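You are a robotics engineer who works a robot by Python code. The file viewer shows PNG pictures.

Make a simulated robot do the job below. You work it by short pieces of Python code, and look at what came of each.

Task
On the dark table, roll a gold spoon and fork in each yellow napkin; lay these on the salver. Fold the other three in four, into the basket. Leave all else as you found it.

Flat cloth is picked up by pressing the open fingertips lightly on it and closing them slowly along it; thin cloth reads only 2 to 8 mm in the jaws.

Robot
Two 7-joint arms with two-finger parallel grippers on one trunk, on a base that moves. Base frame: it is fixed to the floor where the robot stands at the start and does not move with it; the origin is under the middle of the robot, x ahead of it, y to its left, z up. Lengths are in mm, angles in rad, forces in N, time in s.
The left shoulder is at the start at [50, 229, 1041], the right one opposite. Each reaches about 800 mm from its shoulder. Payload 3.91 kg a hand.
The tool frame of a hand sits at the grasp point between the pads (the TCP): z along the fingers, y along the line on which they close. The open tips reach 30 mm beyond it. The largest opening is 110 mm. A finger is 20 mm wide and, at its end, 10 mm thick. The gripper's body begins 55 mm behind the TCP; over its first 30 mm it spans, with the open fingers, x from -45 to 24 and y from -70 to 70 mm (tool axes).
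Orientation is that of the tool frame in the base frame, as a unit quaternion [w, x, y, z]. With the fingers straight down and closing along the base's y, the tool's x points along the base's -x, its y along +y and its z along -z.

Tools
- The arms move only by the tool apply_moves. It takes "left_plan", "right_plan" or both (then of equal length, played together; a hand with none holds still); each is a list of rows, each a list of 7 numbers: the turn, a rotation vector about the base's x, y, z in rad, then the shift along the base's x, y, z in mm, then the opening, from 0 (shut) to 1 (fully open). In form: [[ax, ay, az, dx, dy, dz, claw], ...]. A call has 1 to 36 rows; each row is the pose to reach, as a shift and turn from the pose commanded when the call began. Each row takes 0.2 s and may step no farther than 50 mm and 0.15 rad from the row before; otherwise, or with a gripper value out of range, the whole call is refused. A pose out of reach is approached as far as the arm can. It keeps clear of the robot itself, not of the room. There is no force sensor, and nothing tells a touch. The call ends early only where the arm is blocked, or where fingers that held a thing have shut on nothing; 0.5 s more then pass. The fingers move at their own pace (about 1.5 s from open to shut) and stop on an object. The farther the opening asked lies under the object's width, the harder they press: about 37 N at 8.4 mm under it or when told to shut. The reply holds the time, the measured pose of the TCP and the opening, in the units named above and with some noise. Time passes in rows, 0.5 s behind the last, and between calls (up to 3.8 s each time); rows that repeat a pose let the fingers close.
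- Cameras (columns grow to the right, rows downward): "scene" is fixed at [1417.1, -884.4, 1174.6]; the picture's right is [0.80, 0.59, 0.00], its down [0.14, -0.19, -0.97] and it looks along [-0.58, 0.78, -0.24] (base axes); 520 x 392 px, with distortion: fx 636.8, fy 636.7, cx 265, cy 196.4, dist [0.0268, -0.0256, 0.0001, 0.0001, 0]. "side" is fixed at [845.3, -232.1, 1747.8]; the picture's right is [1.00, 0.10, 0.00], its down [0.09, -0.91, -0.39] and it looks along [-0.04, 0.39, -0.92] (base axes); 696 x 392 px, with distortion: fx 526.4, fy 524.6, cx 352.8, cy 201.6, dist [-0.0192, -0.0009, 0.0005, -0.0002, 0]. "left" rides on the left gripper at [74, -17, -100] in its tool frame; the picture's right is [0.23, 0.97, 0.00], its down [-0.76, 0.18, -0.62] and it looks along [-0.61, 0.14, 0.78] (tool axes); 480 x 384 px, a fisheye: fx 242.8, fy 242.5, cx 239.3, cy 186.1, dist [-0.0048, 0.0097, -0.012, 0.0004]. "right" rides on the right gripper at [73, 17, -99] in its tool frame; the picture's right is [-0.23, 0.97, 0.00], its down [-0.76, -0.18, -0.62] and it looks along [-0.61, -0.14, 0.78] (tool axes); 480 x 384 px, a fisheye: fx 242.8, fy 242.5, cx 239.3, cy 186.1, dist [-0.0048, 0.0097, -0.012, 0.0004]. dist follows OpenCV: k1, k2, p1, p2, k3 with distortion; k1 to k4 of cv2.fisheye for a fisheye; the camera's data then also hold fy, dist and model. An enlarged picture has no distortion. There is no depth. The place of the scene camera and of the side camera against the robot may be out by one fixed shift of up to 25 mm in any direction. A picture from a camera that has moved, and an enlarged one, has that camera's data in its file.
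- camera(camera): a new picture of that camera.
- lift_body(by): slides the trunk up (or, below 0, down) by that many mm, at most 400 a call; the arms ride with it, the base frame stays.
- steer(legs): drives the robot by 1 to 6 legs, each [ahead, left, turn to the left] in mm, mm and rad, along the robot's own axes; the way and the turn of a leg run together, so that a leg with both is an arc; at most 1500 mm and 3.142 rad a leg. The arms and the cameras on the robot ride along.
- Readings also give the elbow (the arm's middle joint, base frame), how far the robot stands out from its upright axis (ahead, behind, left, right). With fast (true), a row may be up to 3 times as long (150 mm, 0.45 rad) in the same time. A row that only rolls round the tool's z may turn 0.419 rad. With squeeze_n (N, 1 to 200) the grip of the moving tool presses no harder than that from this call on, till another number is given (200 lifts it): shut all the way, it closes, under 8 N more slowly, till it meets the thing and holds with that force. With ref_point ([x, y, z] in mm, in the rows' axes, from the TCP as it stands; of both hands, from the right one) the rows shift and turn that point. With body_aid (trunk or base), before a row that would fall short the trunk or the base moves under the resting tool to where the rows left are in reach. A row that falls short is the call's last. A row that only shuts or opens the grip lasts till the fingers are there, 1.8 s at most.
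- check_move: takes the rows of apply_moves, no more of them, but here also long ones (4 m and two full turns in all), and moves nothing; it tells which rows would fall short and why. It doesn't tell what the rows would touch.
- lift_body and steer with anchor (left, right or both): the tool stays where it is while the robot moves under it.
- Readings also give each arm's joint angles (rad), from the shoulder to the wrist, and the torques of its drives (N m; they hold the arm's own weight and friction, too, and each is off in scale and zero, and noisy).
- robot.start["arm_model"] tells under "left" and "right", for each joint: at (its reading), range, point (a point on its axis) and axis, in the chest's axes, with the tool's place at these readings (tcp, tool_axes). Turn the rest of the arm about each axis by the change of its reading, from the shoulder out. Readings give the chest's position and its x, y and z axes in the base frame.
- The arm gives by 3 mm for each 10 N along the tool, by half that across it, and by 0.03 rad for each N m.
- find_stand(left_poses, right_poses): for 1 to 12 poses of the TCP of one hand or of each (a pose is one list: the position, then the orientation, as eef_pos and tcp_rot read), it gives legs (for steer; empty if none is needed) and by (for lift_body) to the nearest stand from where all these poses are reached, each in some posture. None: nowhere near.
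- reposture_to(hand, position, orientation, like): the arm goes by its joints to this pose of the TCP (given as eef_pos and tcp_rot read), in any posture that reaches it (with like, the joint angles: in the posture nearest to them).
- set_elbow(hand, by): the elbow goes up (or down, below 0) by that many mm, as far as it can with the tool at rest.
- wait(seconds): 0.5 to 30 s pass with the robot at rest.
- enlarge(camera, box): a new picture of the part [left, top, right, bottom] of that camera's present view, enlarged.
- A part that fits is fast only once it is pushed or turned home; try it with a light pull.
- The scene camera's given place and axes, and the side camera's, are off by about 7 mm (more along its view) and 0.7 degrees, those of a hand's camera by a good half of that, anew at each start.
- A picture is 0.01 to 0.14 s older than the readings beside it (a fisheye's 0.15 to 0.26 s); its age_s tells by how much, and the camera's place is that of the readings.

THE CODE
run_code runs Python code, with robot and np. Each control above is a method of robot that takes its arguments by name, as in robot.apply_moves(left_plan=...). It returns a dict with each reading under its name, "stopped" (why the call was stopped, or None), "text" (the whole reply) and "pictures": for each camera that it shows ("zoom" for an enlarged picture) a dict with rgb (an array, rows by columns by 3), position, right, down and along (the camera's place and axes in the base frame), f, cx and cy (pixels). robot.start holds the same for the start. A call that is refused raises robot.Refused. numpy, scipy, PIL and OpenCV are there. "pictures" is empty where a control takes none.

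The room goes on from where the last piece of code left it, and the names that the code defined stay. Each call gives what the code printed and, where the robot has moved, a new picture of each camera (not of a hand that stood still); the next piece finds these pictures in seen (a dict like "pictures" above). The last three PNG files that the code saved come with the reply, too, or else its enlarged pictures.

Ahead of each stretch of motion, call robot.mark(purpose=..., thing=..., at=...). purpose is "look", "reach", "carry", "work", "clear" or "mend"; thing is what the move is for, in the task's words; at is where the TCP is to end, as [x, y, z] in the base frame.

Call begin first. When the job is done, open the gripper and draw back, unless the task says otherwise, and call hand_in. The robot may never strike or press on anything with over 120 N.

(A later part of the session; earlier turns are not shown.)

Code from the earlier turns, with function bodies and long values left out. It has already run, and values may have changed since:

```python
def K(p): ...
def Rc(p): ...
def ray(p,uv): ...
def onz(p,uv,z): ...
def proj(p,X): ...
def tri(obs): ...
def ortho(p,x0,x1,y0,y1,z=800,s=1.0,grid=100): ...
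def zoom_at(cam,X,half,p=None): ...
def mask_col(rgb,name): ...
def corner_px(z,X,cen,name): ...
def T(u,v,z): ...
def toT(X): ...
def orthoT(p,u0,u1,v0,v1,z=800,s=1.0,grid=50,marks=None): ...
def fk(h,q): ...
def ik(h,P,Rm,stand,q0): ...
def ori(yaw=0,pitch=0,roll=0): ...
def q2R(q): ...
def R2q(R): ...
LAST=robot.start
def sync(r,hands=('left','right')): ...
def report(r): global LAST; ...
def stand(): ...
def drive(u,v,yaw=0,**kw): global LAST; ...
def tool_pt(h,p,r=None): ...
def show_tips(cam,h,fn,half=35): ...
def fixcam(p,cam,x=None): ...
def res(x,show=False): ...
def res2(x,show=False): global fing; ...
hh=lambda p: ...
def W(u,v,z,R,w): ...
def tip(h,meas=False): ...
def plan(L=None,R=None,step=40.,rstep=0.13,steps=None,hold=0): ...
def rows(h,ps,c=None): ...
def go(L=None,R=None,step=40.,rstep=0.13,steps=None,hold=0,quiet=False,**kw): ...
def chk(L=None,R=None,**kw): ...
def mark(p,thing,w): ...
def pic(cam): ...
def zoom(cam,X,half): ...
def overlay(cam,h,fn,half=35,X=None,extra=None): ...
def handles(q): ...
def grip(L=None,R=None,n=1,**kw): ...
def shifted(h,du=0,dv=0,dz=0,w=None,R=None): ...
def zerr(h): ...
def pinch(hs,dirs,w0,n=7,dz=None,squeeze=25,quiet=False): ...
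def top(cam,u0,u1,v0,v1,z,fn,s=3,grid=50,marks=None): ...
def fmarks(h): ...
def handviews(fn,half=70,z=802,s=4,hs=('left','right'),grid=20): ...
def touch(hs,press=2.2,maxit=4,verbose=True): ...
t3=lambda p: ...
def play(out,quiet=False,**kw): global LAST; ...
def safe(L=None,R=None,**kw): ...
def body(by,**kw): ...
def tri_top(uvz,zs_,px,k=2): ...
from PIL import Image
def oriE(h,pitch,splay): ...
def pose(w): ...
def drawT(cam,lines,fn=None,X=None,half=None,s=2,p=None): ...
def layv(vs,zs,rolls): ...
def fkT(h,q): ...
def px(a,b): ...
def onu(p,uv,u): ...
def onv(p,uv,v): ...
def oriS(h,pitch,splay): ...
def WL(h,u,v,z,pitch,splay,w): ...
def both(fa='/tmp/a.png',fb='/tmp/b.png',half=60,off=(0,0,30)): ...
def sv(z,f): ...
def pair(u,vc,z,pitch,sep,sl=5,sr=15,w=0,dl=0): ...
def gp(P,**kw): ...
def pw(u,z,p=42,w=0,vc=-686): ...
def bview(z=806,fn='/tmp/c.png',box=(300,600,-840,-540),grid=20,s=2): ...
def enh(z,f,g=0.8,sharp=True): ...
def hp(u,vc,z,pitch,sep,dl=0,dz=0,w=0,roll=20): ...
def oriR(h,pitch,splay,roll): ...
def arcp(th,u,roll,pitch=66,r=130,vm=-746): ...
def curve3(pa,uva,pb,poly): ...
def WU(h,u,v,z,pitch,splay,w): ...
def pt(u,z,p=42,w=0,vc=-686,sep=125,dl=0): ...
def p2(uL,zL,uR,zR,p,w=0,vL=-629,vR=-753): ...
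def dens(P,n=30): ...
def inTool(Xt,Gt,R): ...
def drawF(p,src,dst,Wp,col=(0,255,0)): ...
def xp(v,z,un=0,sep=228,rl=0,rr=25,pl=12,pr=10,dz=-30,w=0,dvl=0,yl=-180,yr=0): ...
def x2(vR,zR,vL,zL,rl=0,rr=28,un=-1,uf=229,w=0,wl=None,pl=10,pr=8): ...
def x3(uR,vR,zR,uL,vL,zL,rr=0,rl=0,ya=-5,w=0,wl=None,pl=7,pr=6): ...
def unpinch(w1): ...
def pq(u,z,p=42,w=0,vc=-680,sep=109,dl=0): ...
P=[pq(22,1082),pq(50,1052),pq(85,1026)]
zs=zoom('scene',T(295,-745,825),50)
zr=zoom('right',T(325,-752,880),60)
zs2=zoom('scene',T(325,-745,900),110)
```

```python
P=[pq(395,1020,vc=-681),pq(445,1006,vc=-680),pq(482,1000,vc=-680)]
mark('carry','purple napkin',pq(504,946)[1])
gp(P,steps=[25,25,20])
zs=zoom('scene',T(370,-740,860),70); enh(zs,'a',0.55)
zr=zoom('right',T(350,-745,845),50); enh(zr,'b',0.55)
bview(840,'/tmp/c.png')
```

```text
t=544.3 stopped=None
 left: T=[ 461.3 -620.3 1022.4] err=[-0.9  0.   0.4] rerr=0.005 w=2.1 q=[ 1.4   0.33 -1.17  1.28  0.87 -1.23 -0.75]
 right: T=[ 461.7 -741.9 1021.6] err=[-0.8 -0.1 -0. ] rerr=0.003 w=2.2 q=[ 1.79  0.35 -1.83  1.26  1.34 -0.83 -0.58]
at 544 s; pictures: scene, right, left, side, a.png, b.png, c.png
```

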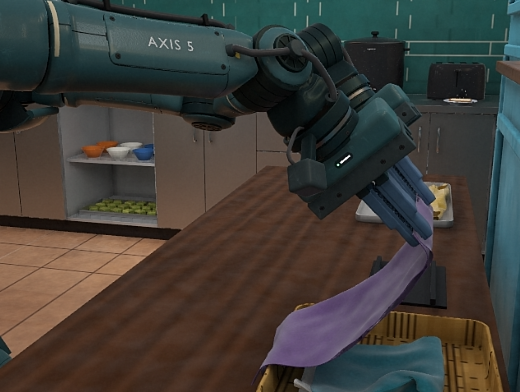

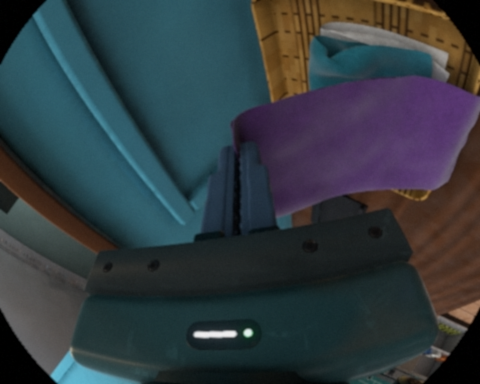

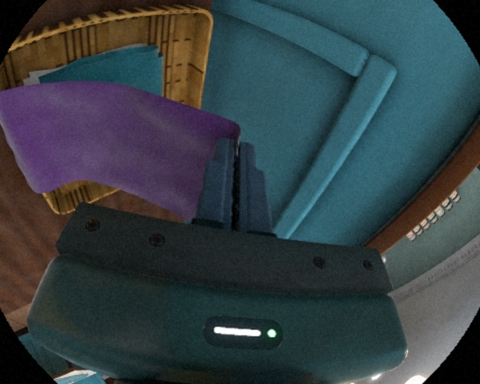

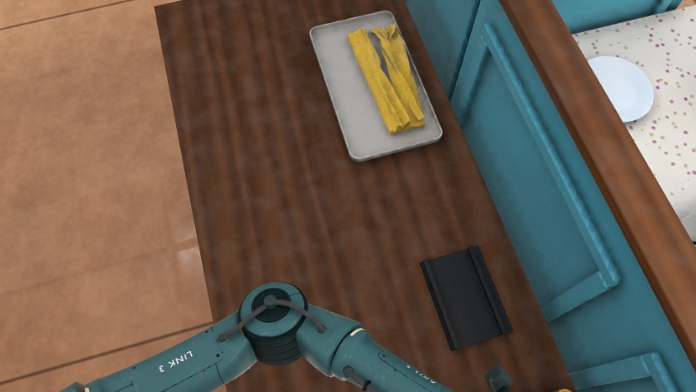

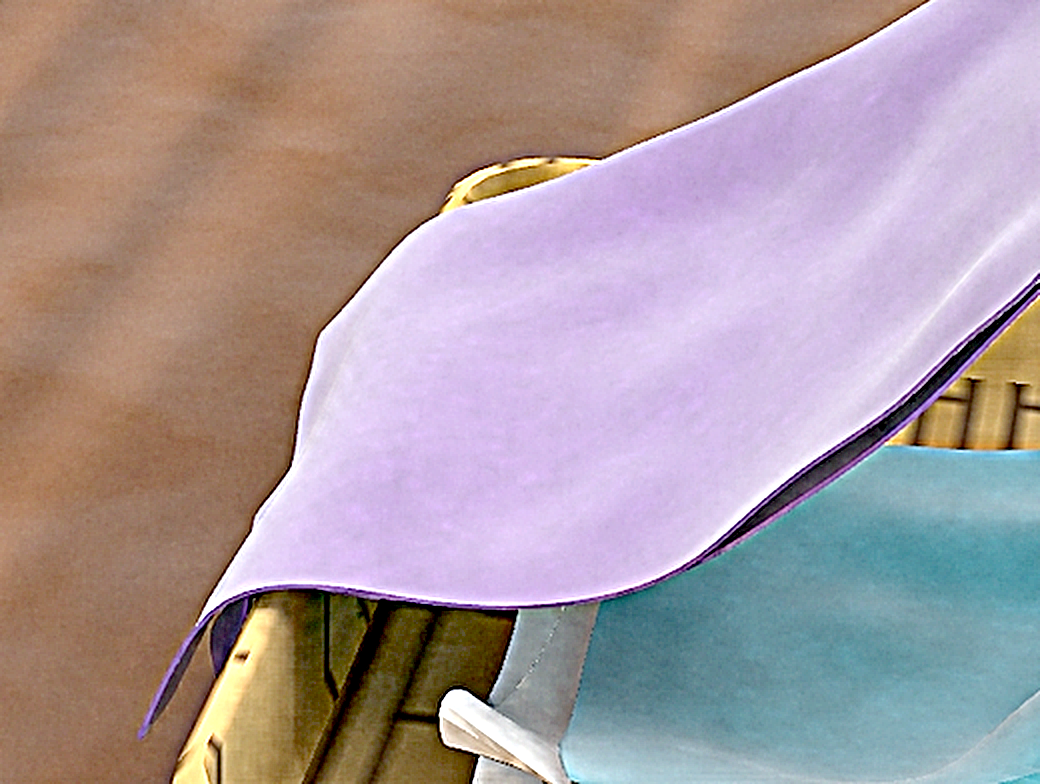

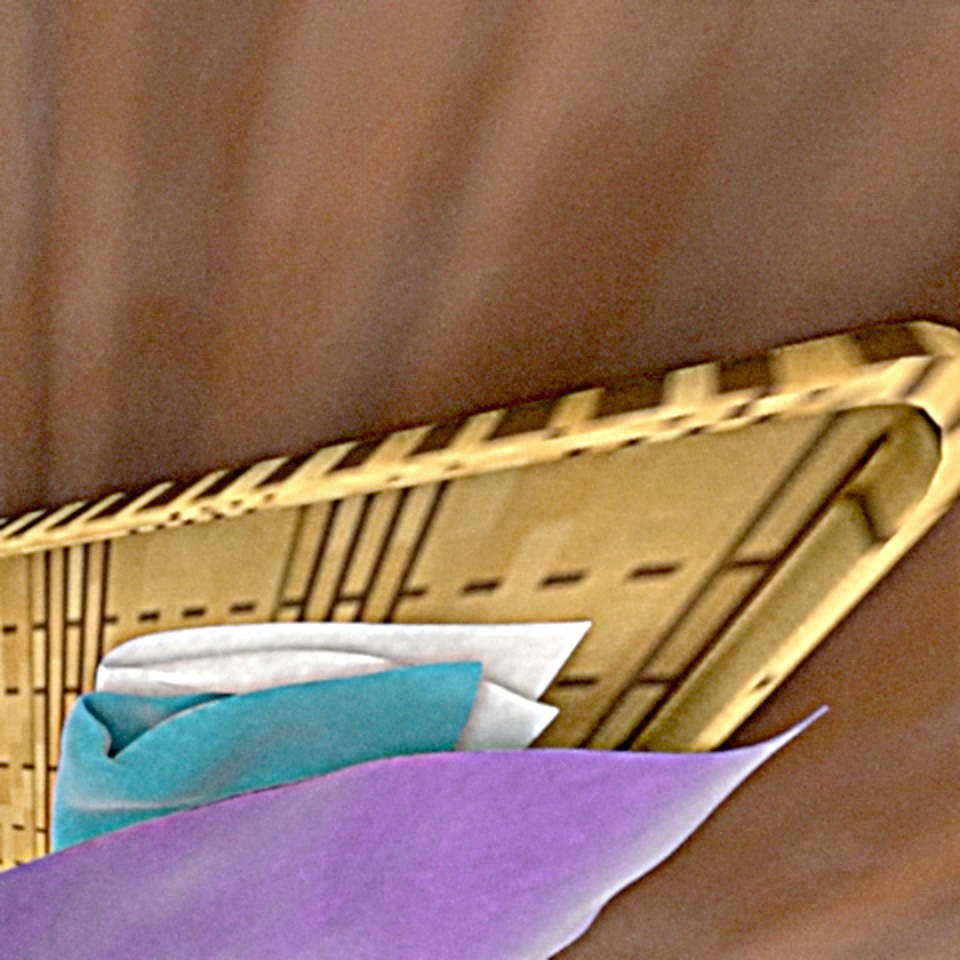

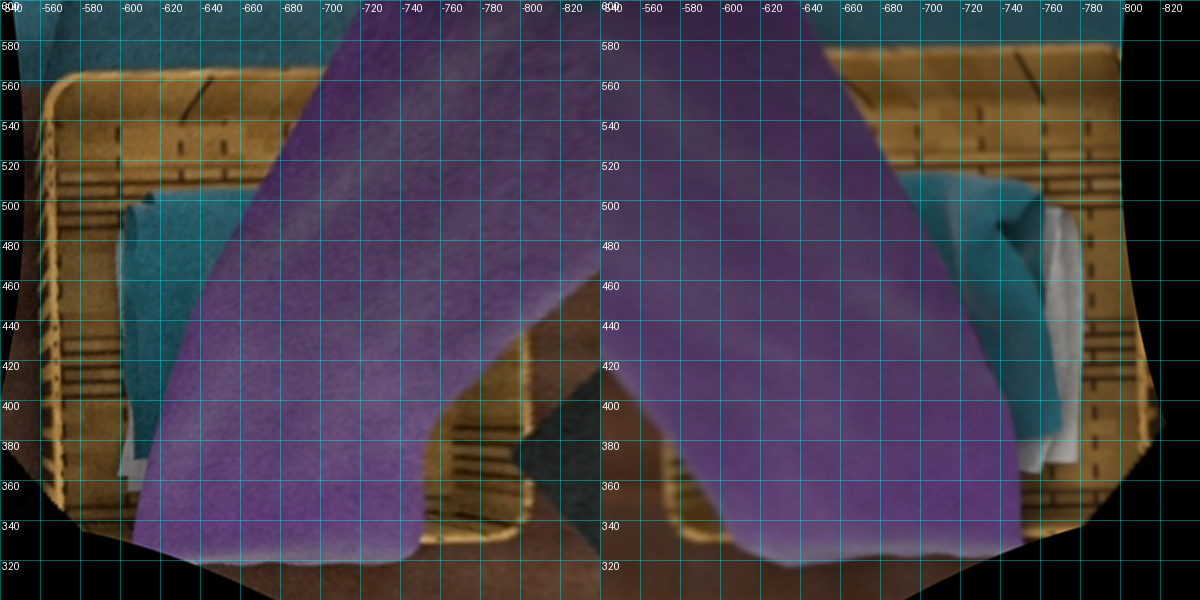

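```python
P=[pq(504,996,vc=-684),pq(521,991,vc=-686),pq(513,964,vc=-686),pq(505,945,vc=-686)]
gp(P,steps=[18,14,15,12])
zs=zoom('scene',T(440,-686,860),130); sv(zs,'a')
bview(822,'/tmp/c.png')
zr=zoom('right',T(390,-740,828),50); enh(zr,'b',0.6)
```

```text
t=546.3 stopped=None
 left: T=[ 484.1 -626.7  967.2] err=[-1.1 -0.4  0.2] rerr=0.007 w=2.1 q=[ 1.33  0.26 -1.19  1.13  0.82 -1.1  -0.79]
 right: T=[ 484.7 -748.2  966.8] err=[-0.8 -0.4  0.2] rerr=0.006 w=2.2 q=[ 1.69  0.3  -1.87  1.13  1.32 -0.72 -0.63]
at 546 s; pictures: scene, right, left, side, a.png, c.png, b.png
```

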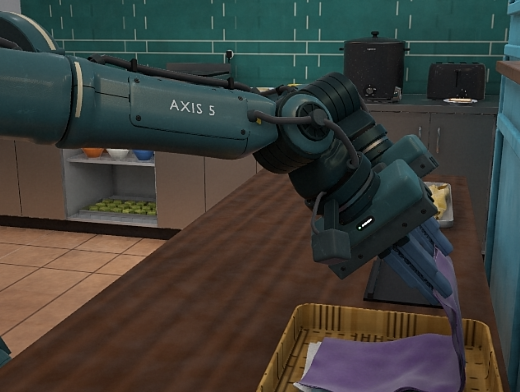

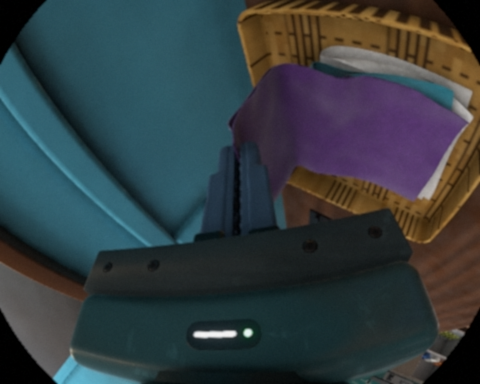

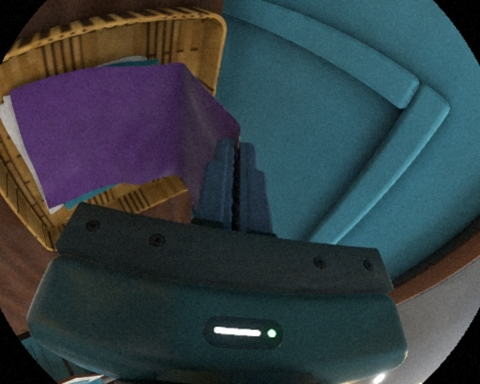

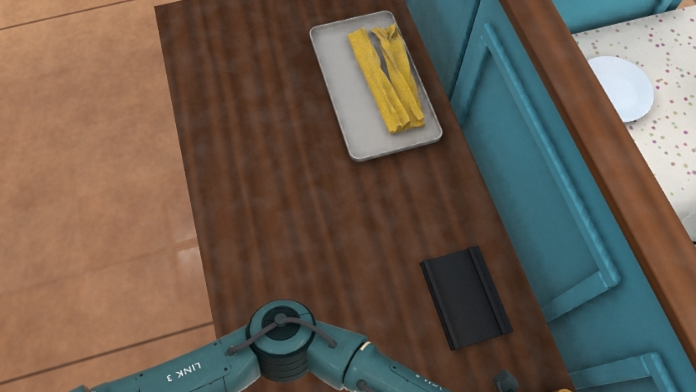

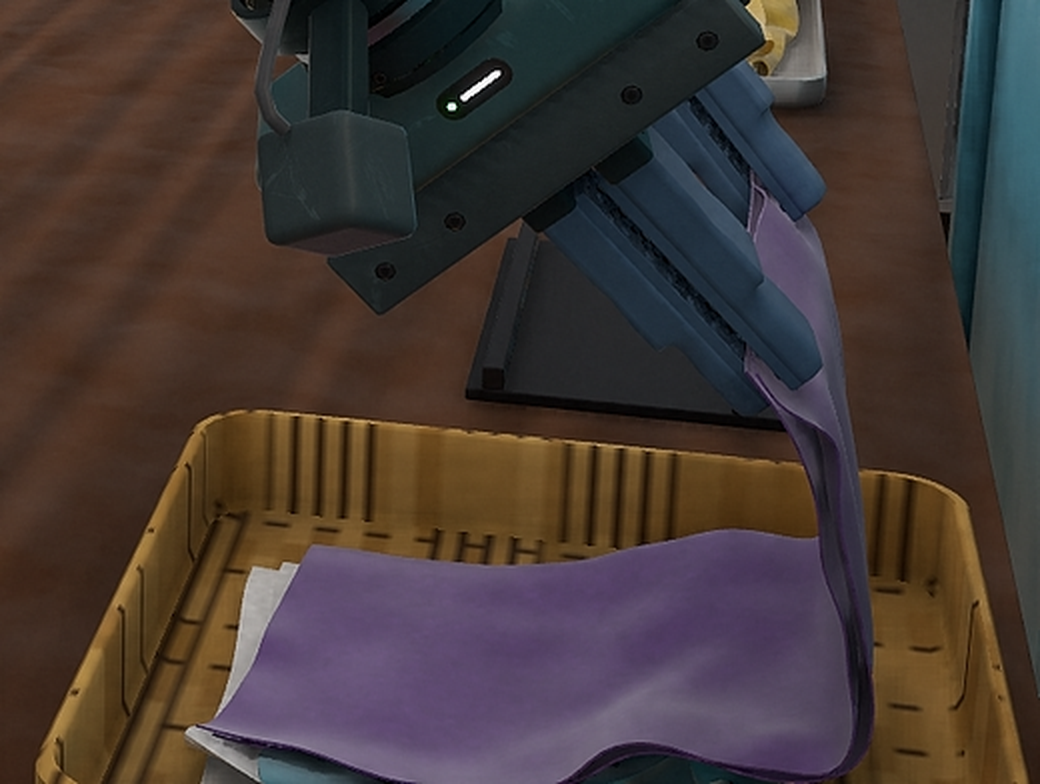

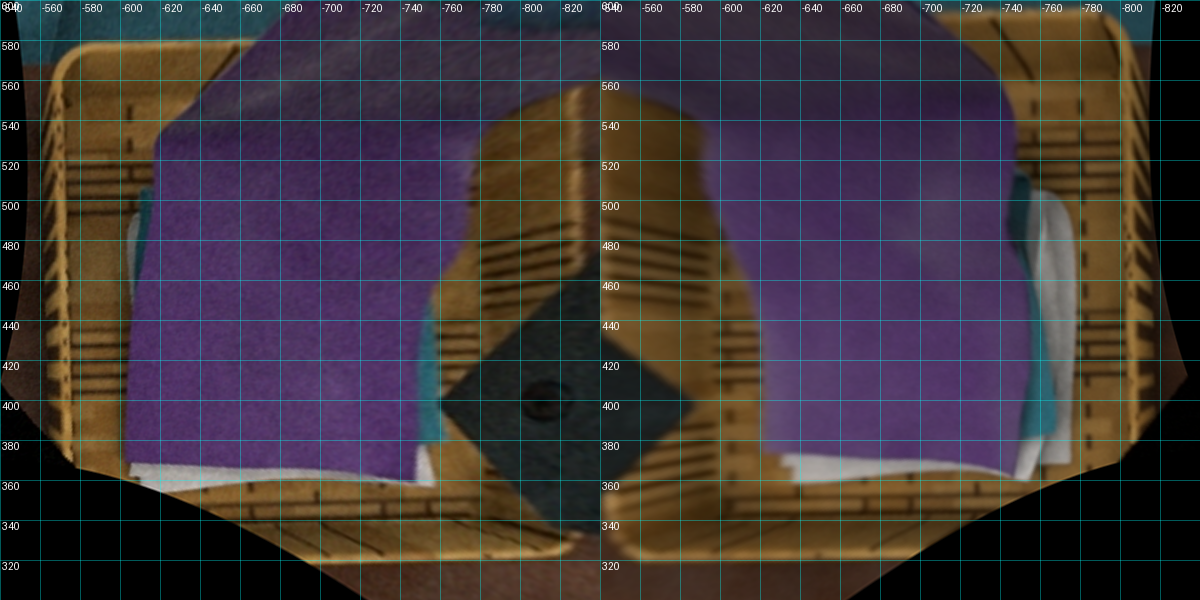

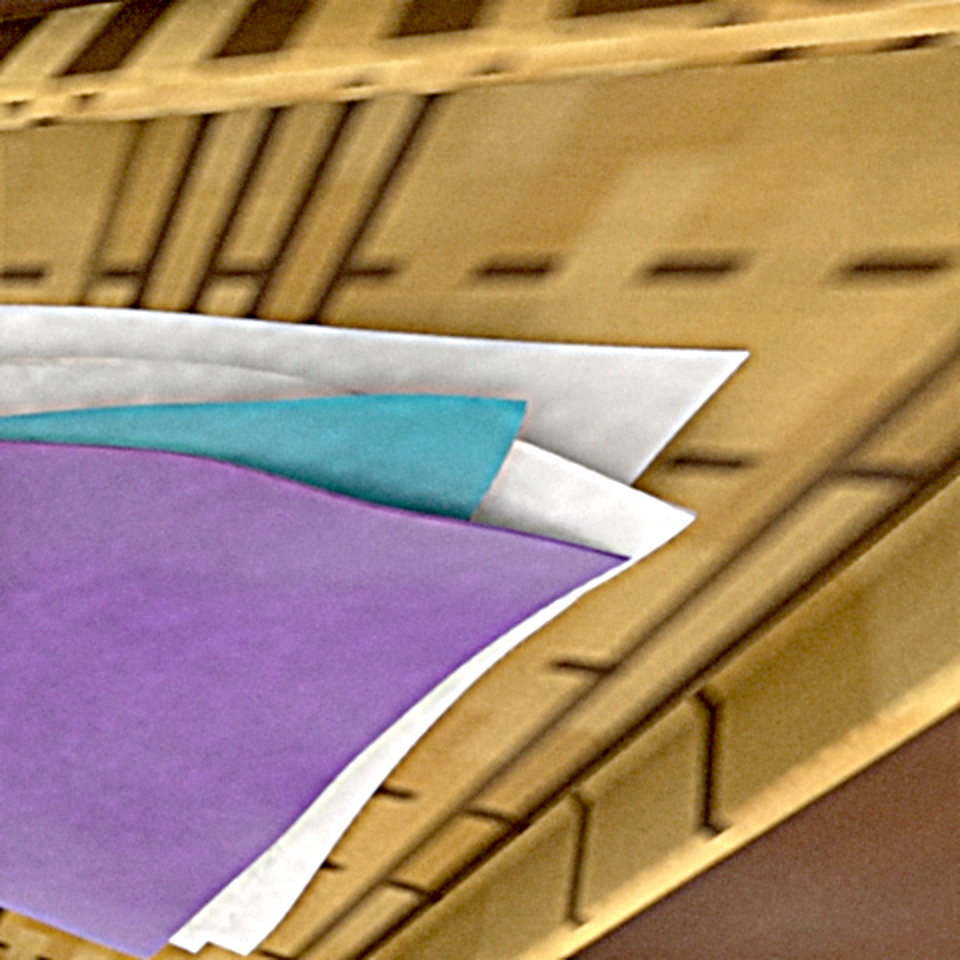

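```python
print(tip('left'),tip('right'))
bview(822)
```

```text
[ 505.  -631.5  945. ] [ 505.  -740.5  945. ]
at 546 s; pictures: c.png
```

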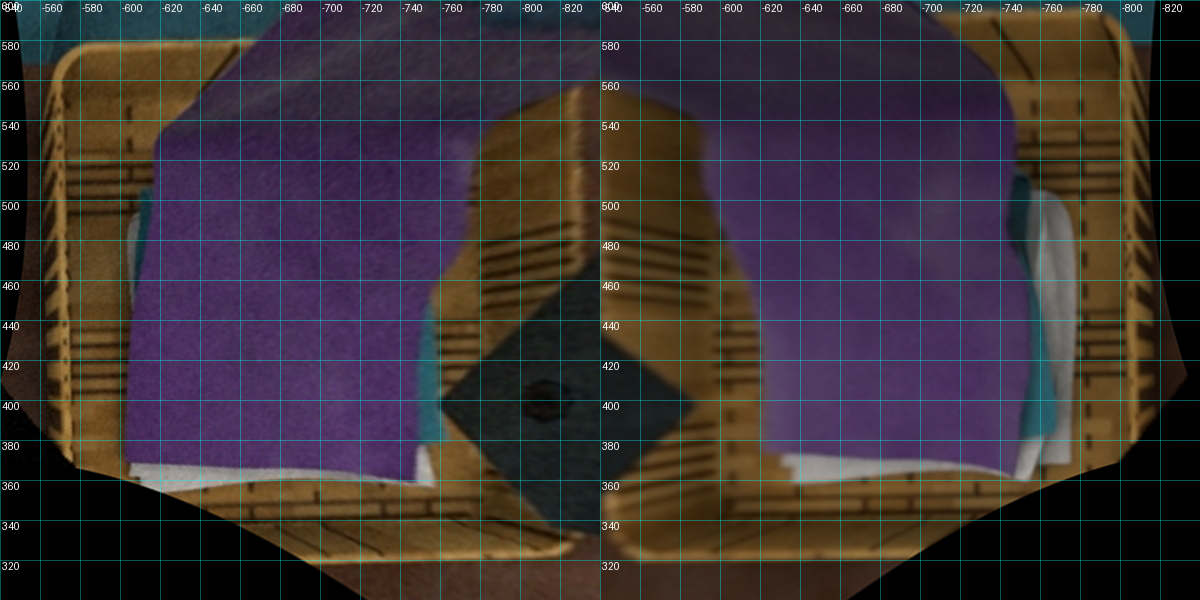

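```python
a=pic('left')['rgb']; b=pic('right')['rgb']
Image.fromarray(np.hstack([a,b])).resize((1920,768)).save('/tmp/a.png')
z=zoom('side',T(450,-680,860),110); sv(z,'b')
z=zoom('scene',T(450,-680,880),110); sv(z,'c')
```

```text
at 546 s; pictures: a.png, b.png, c.png
```

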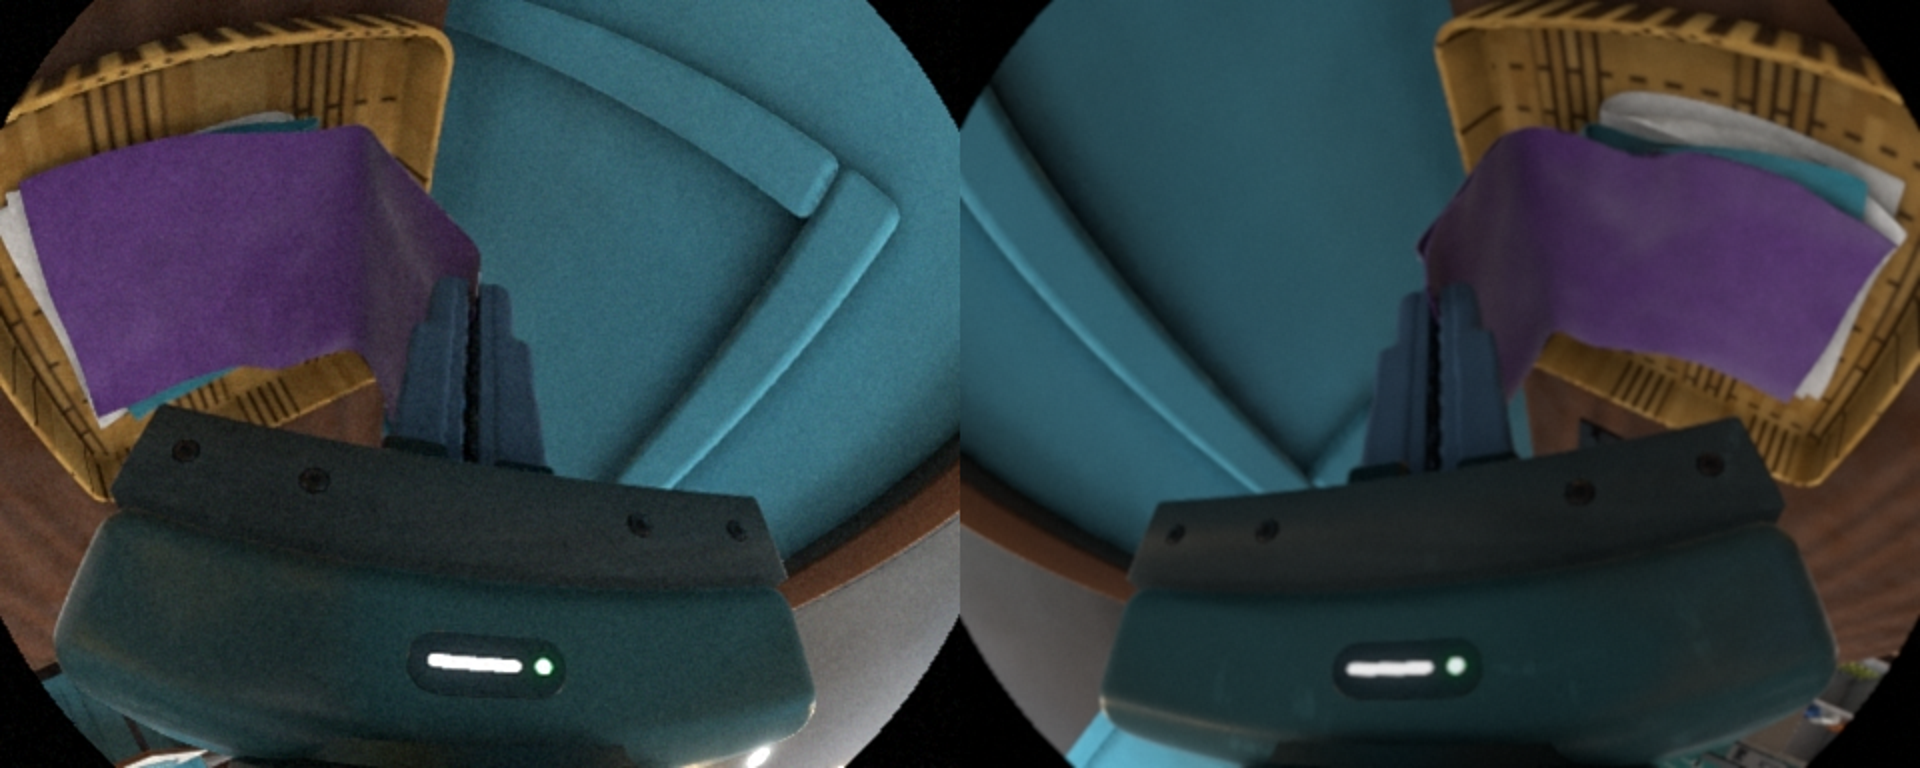

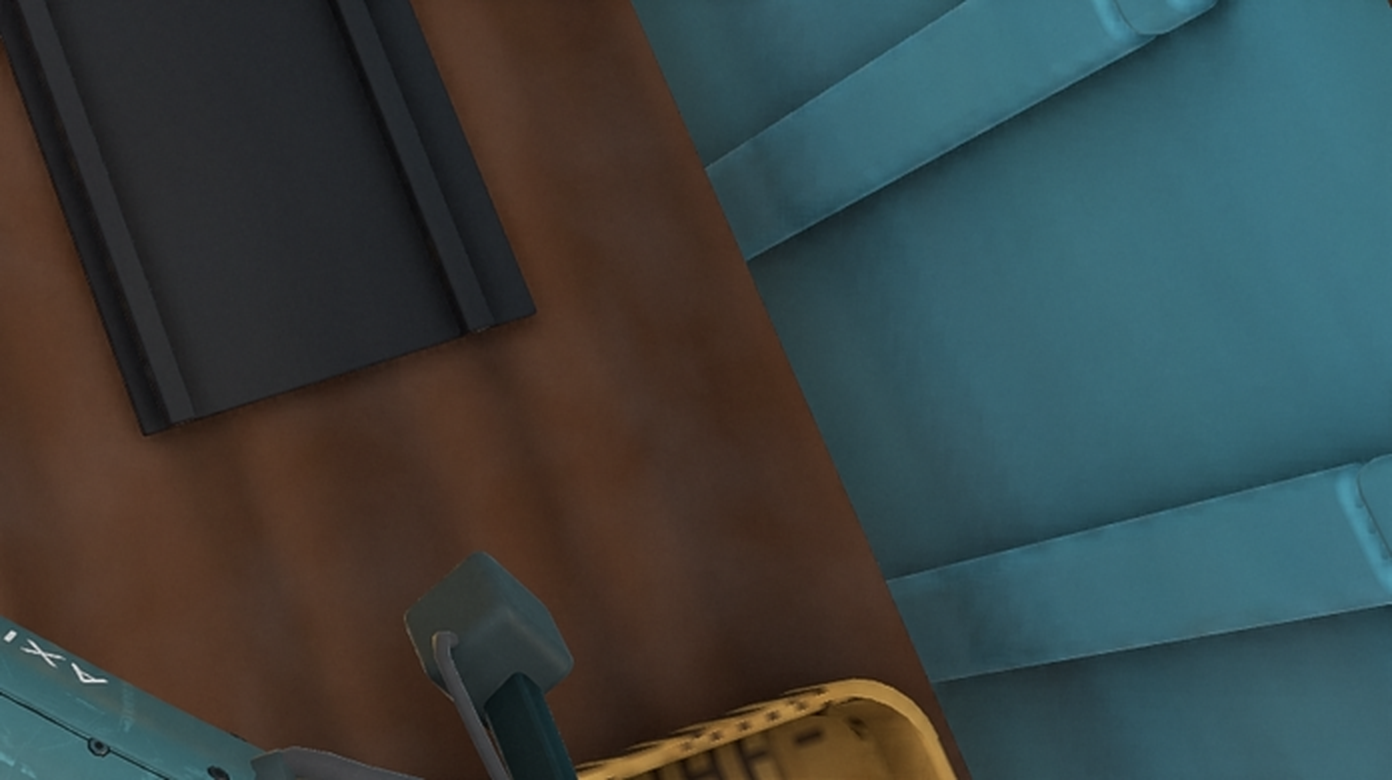

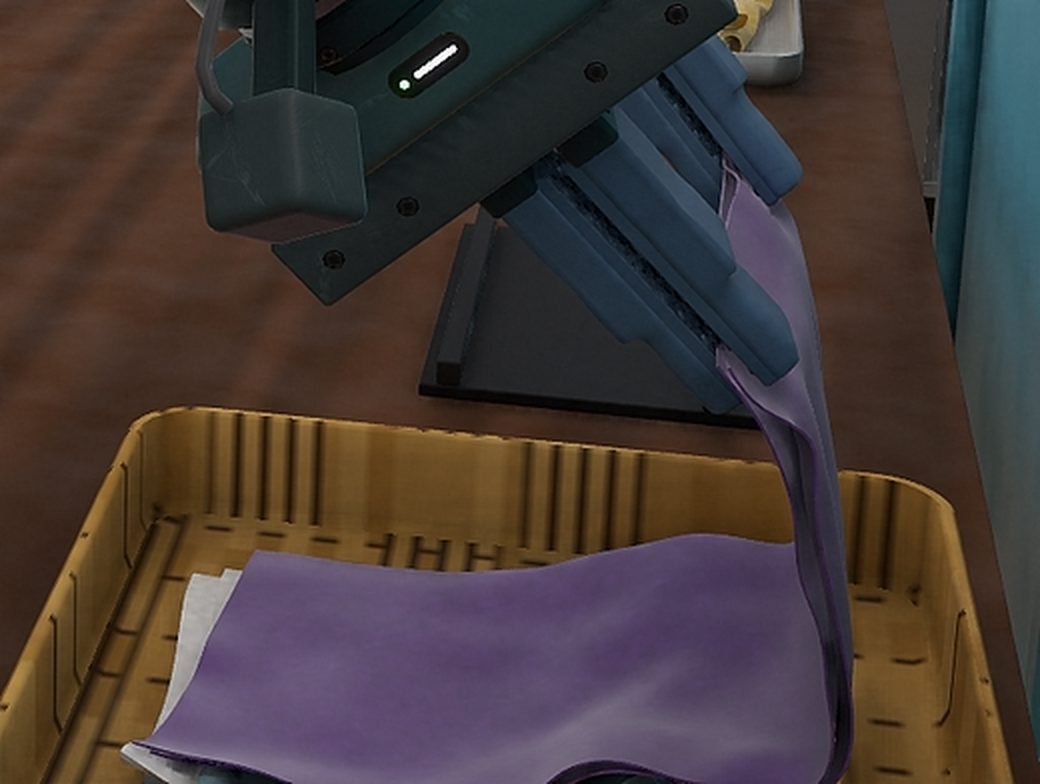

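```python
def pp(ul,vl,zl,ur,vr,zr,p,w=0): return W(ul,vl,zl,oriS('left',p,10),w),W(ur,vr,zr,oriS('right',p,14),w)
P=[pp(482,-629,936,481,-738,937,40),pp(446,-625,912,443,-734,914,36),pp(414,-622,879,408,-730.5,883,30),pp(394,-620.5,851,386,-728.5,858,25),pp(385,-620,835,376,-728,843,23)]
mark('work','purple napkin',P[-1][0])
gp(P,steps=[22,24,22,16,9])
bview(826)
z=zoom('scene',T(430,-680,850),90); sv(z,'b')
```

```text
t=548.8 stopped=None
 left: T=[ 372.6 -614.5  862. ] err=[-0.8  0.3 -0.2] rerr=0.005 w=2.1 q=[ 1.15  0.42 -1.23  1.44  0.96 -1.29 -0.65]
 right: T=[ 364.  -734.7  869.6] err=[-0.6  0.5 -0.2] rerr=0.005 w=2.2 q=[ 1.62  0.39 -1.92  1.47  1.37 -0.85 -0.42]
at 549 s; pictures: scene, right, left, side, c.png, b.png
```

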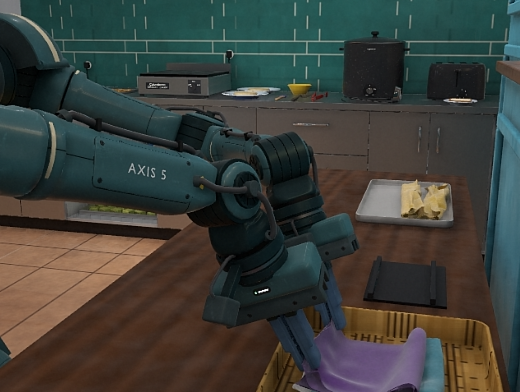

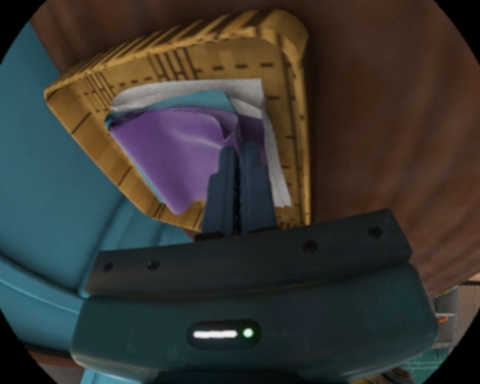

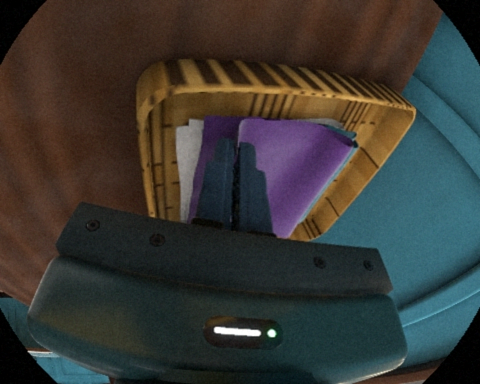

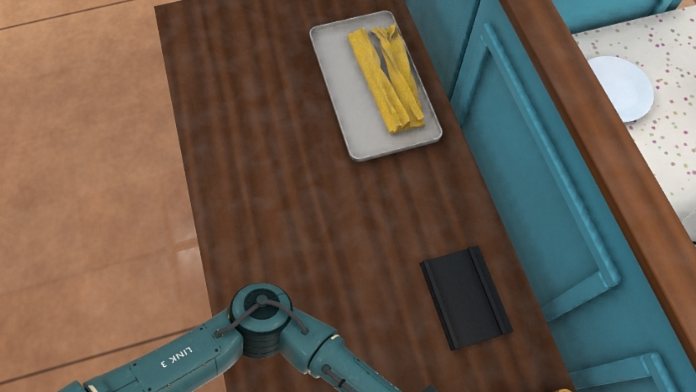

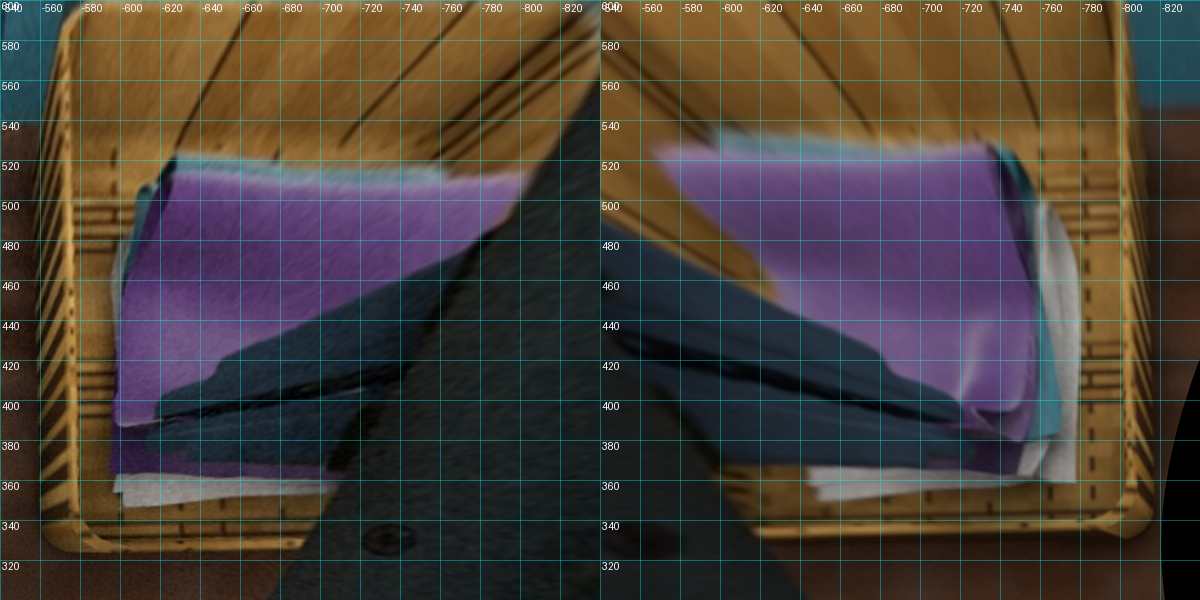

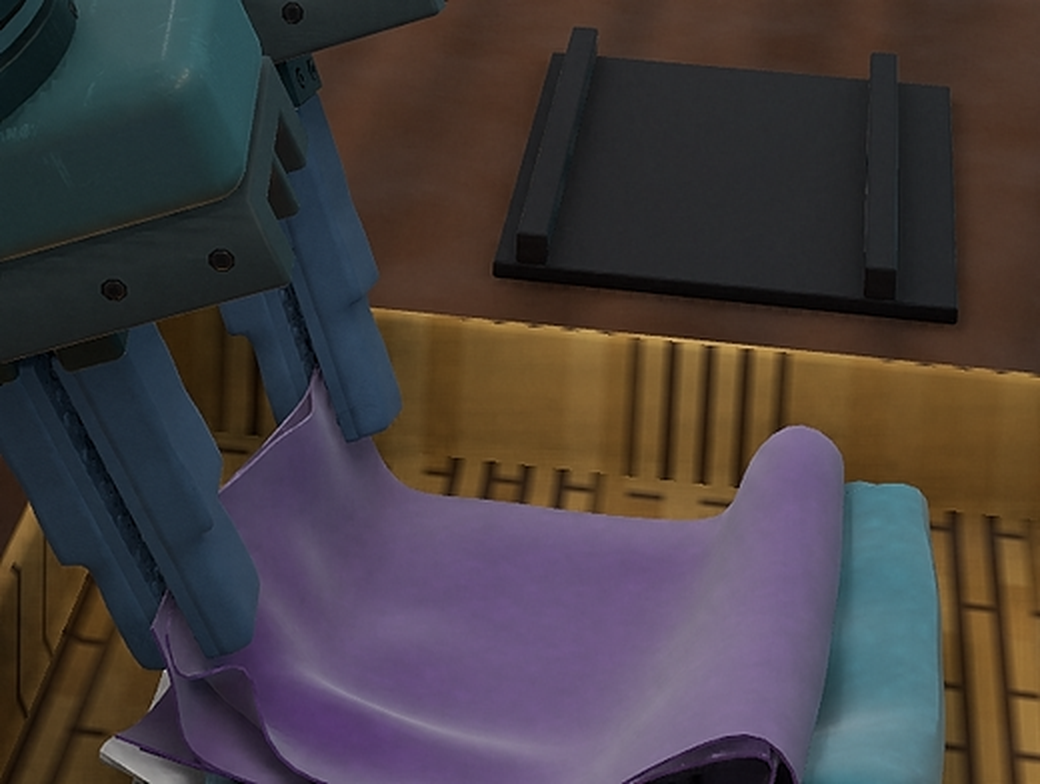

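```python
z=zoom('left',T(420,-620,828),75); enh(z,'a')
z=zoom('right',T(410,-738,835),75); enh(z,'b')
```

```text
at 549 s; pictures: a.png, b.png
```

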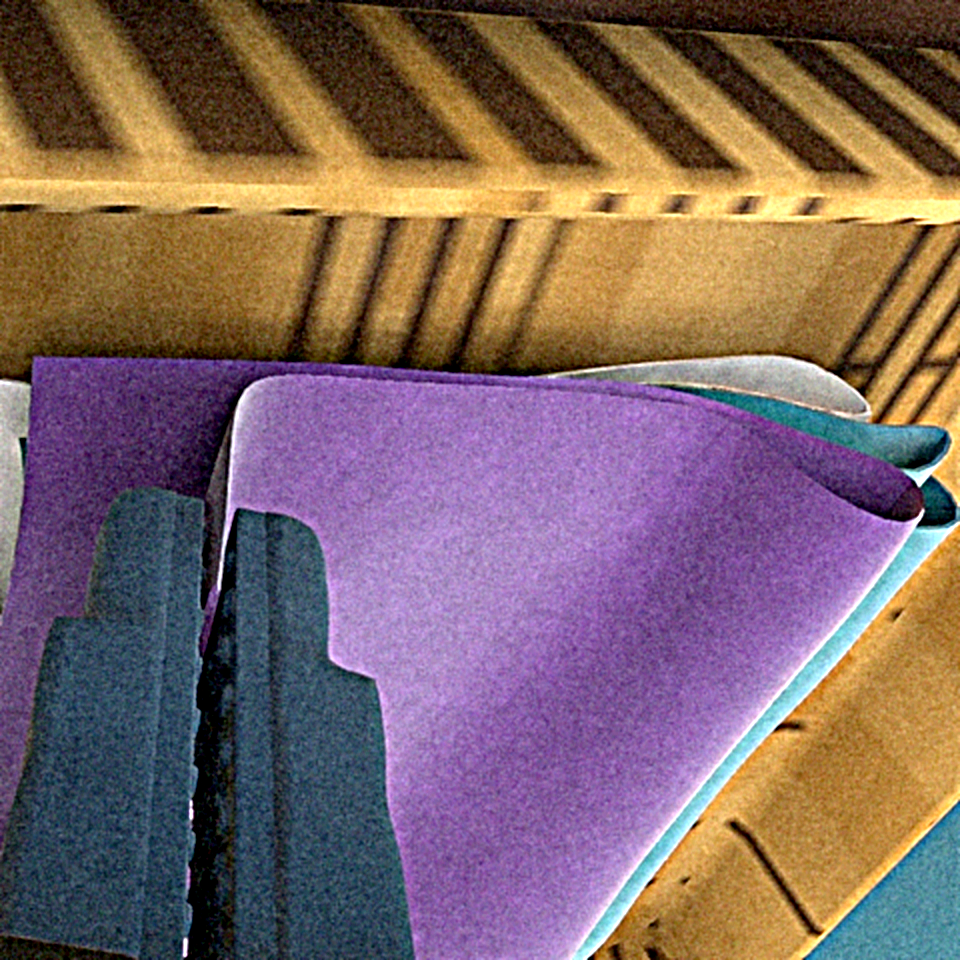

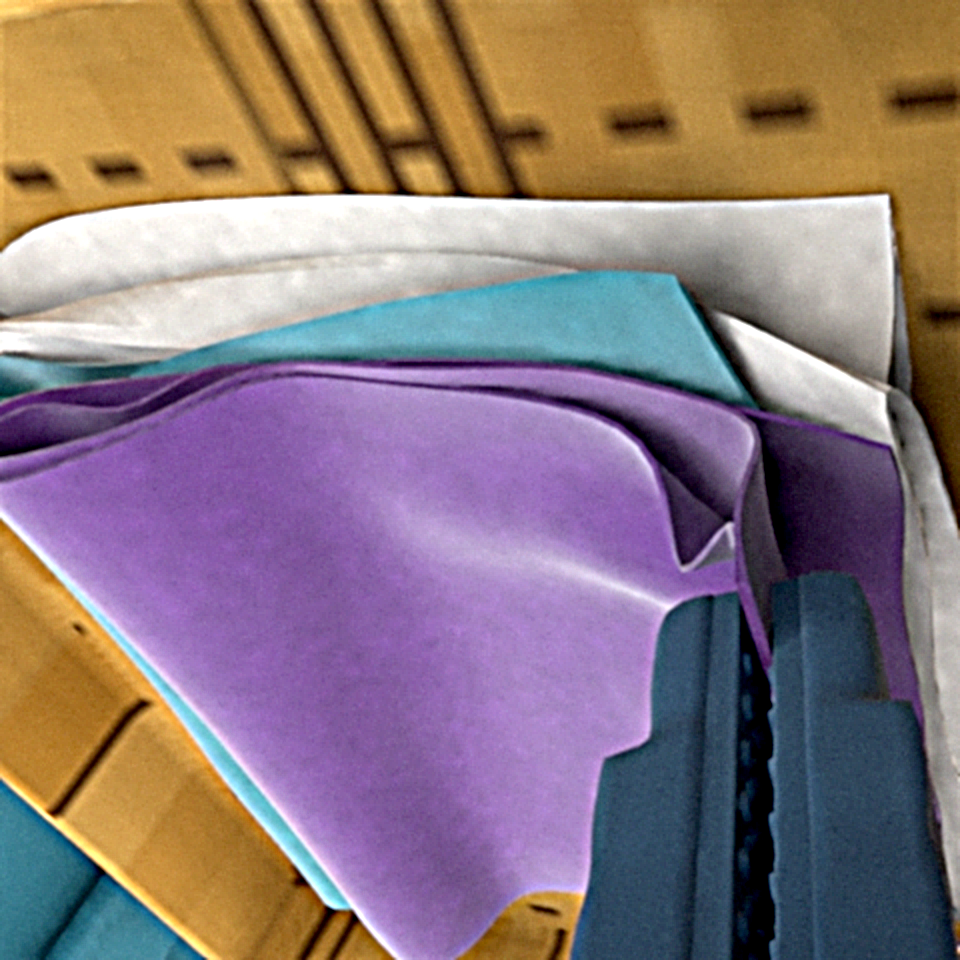

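```python
zl=zoom('left',T(420,-620,828),75); zr=zoom('right',T(410,-738,835),75); zs=zoom('scene',T(430,-680,850),90)
for nm,z,pts in (('L',zl,[(35,357),(262,380),(232,440),(920,505),(204,620)]),('R',zr,[(893,447),(748,420),(645,445),(680,568),(732,525),(770,665)])):
    for p in pts:
        print(nm,p,[np.round(onz(z,(p[0]/2,p[1]/2),h),1) for h in (816,824,832,840,848)])
```

```text
L (35, 357) [array([1034.8, -237.5,  816. ]), array([1030.3, -233.4,  824. ]), array([1025.7, -229.3,  832. ]), array([1021.2, -225.3,  840. ]), array([1016.6, -221.2,  848. ])]
L (262, 380) [array([1062.7, -230.2,  816. ]), array([1056.3, -226.6,  824. ]), array([1050., -223.,  832.]), array([1043.6, -219.4,  840. ]), array([1037.3, -215.8,  848. ])]
L (232, 440) [array([1064.2, -239. ,  816. ]), array([1057.8, -234.9,  824. ]), array([1051.3, -230.7,  832. ]), array([1044.9, -226.5,  840. ]), array([1038.4, -222.3,  848. ])]
L (920, 505) [array([1197.4, -206.9,  816. ]), array([1182.4, -204.8,  824. ]), array([1167.3, -202.7,  832. ]), array([1152.3, -200.6,  840. ]), array([1137.2, -198.5,  848. ])]
L (204, 620) [array([1078.9, -267.2,  816. ]), array([1071.5, -261.2,  824. ]), array([1064.1, -255.3,  832. ]), array([1056.7, -249.3,  840. ]), array([1049.3, -243.3,  848. ])]
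R (893, 447) [array([1085. , -365.3,  816. ]), array([1084.4, -372.6,  824. ]), array([1083.8, -380. ,  832. ]), array([1083.2, -387.3,  840. ]), array([1082.5, -394.7,  848. ])]
R (748, 420) [array([1103.6, -361.4,  816. ]), array([1101.8, -369. ,  824. ]), array([1100. , -376.6,  832. ]), array([1098.2, -384.3,  840. ]), array([1096.3, -391.9,  848. ])]
R (645, 445) [array([1117., -351.,  816.]), array([1114.3, -359.3,  824. ]), array([1111.6, -367.6,  832. ]), array([1108.9, -375.9,  840. ]), array([1106.2, -384.2,  848. ])]
R (680, 568) [array([1110.1, -329.5,  816. ]), array([1107.8, -339.2,  824. ]), array([1105.6, -348.9,  832. ]), array([1103.3, -358.6,  840. ]), array([1101.1, -368.3,  848. ])]
R (732, 525) [array([1103.4, -342.1,  816. ]), array([1101.6, -351. ,  824. ]), array([1099.8, -359.8,  832. ]), array([1098. , -368.7,  840. ]), array([1096.2, -377.6,  848. ])]
R (770, 665) [array([1093.6, -314.9,  816. ]), array([1092.5, -325.5,  824. ]), array([1091.3, -336.1,  832. ]), array([1090.1, -346.8,  840. ]), array([1088.9, -357.4,  848. ])]
at 549 s; pictures: 1479_zoom.png, 1481_zoom.png, 1483_zoom.png
```

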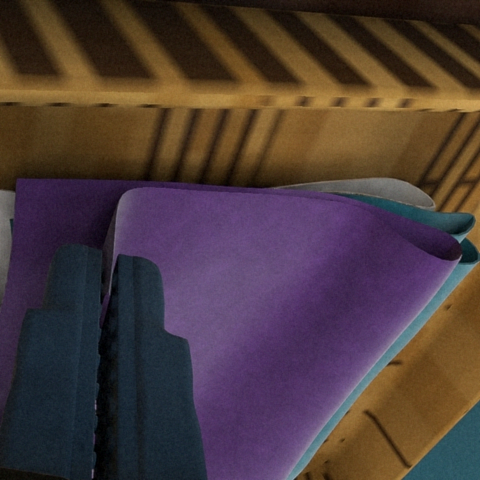

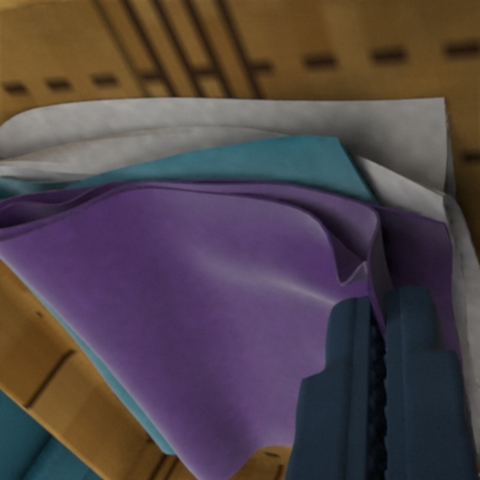

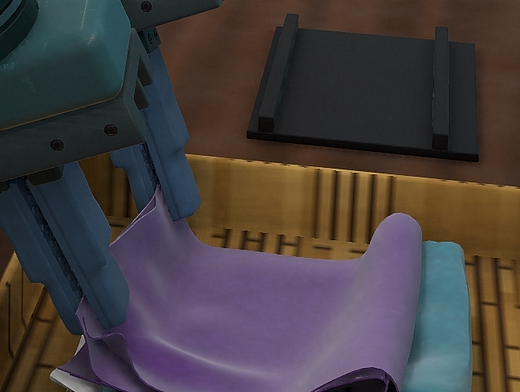

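```python
for nm,z,pts in (('L',zl,[(35,357),(262,380),(232,440),(920,505),(204,620)]),('R',zr,[(893,447),(748,420),(645,445),(680,568),(732,525),(770,665)])):
    for p in pts:
        print(nm,p,[tuple(np.round(toT(onz(z,(p[0]/2,p[1]/2),h))).astype(int)) for h in (816,824,832,840,848)])
print(tri([(zl,px(920,505)),(zs,px(805,430))]))
print(toT(tri([(zl,px(920,505)),(zs,px(805,430))])[0]))
X,e=tri([(zr,px(893,447)),(zs,px(115,738))]);print(toT(X),e)
X,e=tri([(zr,px(732,525)),(zs,px(245,668))]);print(toT(X),e)
```

```text
L (35, 357) [(np.int64(367), np.int64(-602), np.int64(816)), (np.int64(364), np.int64(-597), np.int64(824)), (np.int64(361), np.int64(-591), np.int64(832)), (np.int64(359), np.int64(-586), np.int64(840)), (np.int64(356), np.int64(-580), np.int64(848))]
L (262, 380) [(np.int64(395), np.int64(-606), np.int64(816)), (np.int64(391), np.int64(-600), np.int64(824)), (np.int64(386), np.int64(-594), np.int64(832)), (np.int64(382), np.int64(-588), np.int64(840)), (np.int64(377), np.int64(-583), np.int64(848))]
L (232, 440) [(np.int64(394), np.int64(-614), np.int64(816)), (np.int64(389), np.int64(-608), np.int64(824)), (np.int64(385), np.int64(-602), np.int64(832)), (np.int64(380), np.int64(-596), np.int64(840)), (np.int64(376), np.int64(-589), np.int64(848))]
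L (920, 505) [(np.int64(529), np.int64(-634), np.int64(816)), (np.int64(516), np.int64(-626), np.int64(824)), (np.int64(503), np.int64(-619), np.int64(832)), (np.int64(490), np.int64(-611), np.int64(840)), (np.int64(476), np.int64(-604), np.int64(848))]
L (204, 620) [(np.int64(397), np.int64(-646), np.int64(816)), (np.int64(392), np.int64(-638), np.int64(824)), (np.int64(388), np.int64(-629), np.int64(832)), (np.int64(383), np.int64(-621), np.int64(840)), (np.int64(378), np.int64(-613), np.int64(848))]
R (893, 447) [(np.int64(366), np.int64(-739), np.int64(816)), (np.int64(363), np.int64(-746), np.int64(824)), (np.int64(360), np.int64(-753), np.int64(832)), (np.int64(357), np.int64(-759), np.int64(840)), (np.int64(353), np.int64(-766), np.int64(848))]
R (748, 420) [(np.int64(385), np.int64(-743), np.int64(816)), (np.int64(381), np.int64(-749), np.int64(824)), (np.int64(376), np.int64(-755), np.int64(832)), (np.int64(372), np.int64(-762), np.int64(840)), (np.int64(367), np.int64(-768), np.int64(848))]
R (645, 445) [(np.int64(401), np.int64(-738), np.int64(816)), (np.int64(396), np.int64(-745), np.int64(824)), (np.int64(390), np.int64(-751), np.int64(832)), (np.int64(385), np.int64(-758), np.int64(840)), (np.int64(379), np.int64(-765), np.int64(848))]
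R (680, 568) [(np.int64(403), np.int64(-715), np.int64(816)), (np.int64(397), np.int64(-724), np.int64(824)), (np.int64(392), np.int64(-732), np.int64(832)), (np.int64(386), np.int64(-740), np.int64(840)), (np.int64(380), np.int64(-748), np.int64(848))]
R (732, 525) [(np.int64(392), np.int64(-725), np.int64(816)), (np.int64(387), np.int64(-732), np.int64(824)), (np.int64(382), np.int64(-740), np.int64(832)), (np.int64(377), np.int64(-747), np.int64(840)), (np.int64(372), np.int64(-755), np.int64(848))]
R (770, 665) [(np.int64(393), np.int64(-696), np.int64(816)), (np.int64(388), np.int64(-705), np.int64(824)), (np.int64(383), np.int64(-715), np.int64(832)), (np.int64(378), np.int64(-724), np.int64(840)), (np.int64(373), np.int64(-733), np.int64(848))]
(array([1147.88, -200.75,  841.07]), array([1.22, 1.22]))
[ 485.54 -609.57  841.07]
[ 361.27 -749.27  826.42] [1.18 1.18]
[ 382.39 -740.11  835.79] [2.74 2.74]
at 549 s; pictures: none, as the robot has not moved
```

```python
P=[pp(383,-620,834,374,-728,842,23,14),pp(383,-620,834,374,-728,842,23,14),pp(371,-619,857,362,-729,865,23,16),pp(345,-612,925,338,-736,930,23,20)]
mark('clear','purple napkin',P[-1][0])
gp(P,steps=[5,5,10,26])
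bview(824)
z=zoom('scene',T(430,-680,850),90); sv(z,'b')
```

```text
t=552.0 stopped=None
 left: T=[ 332.2 -606.5  952.4] err=[-1.3  0.3  0.2] rerr=0.003 w=19.7 q=[ 1.26  0.51 -1.17  1.69  1.06 -1.5  -0.54]
 right: T=[ 325.5 -743.6  957.3] err=[-1.1 -0.3  0.5] rerr=0.005 w=19.7 q=[ 1.79  0.51 -1.85  1.7   1.44 -1.   -0.35]
at 552 s; pictures: scene, right, left, side, c.png, b.png
```

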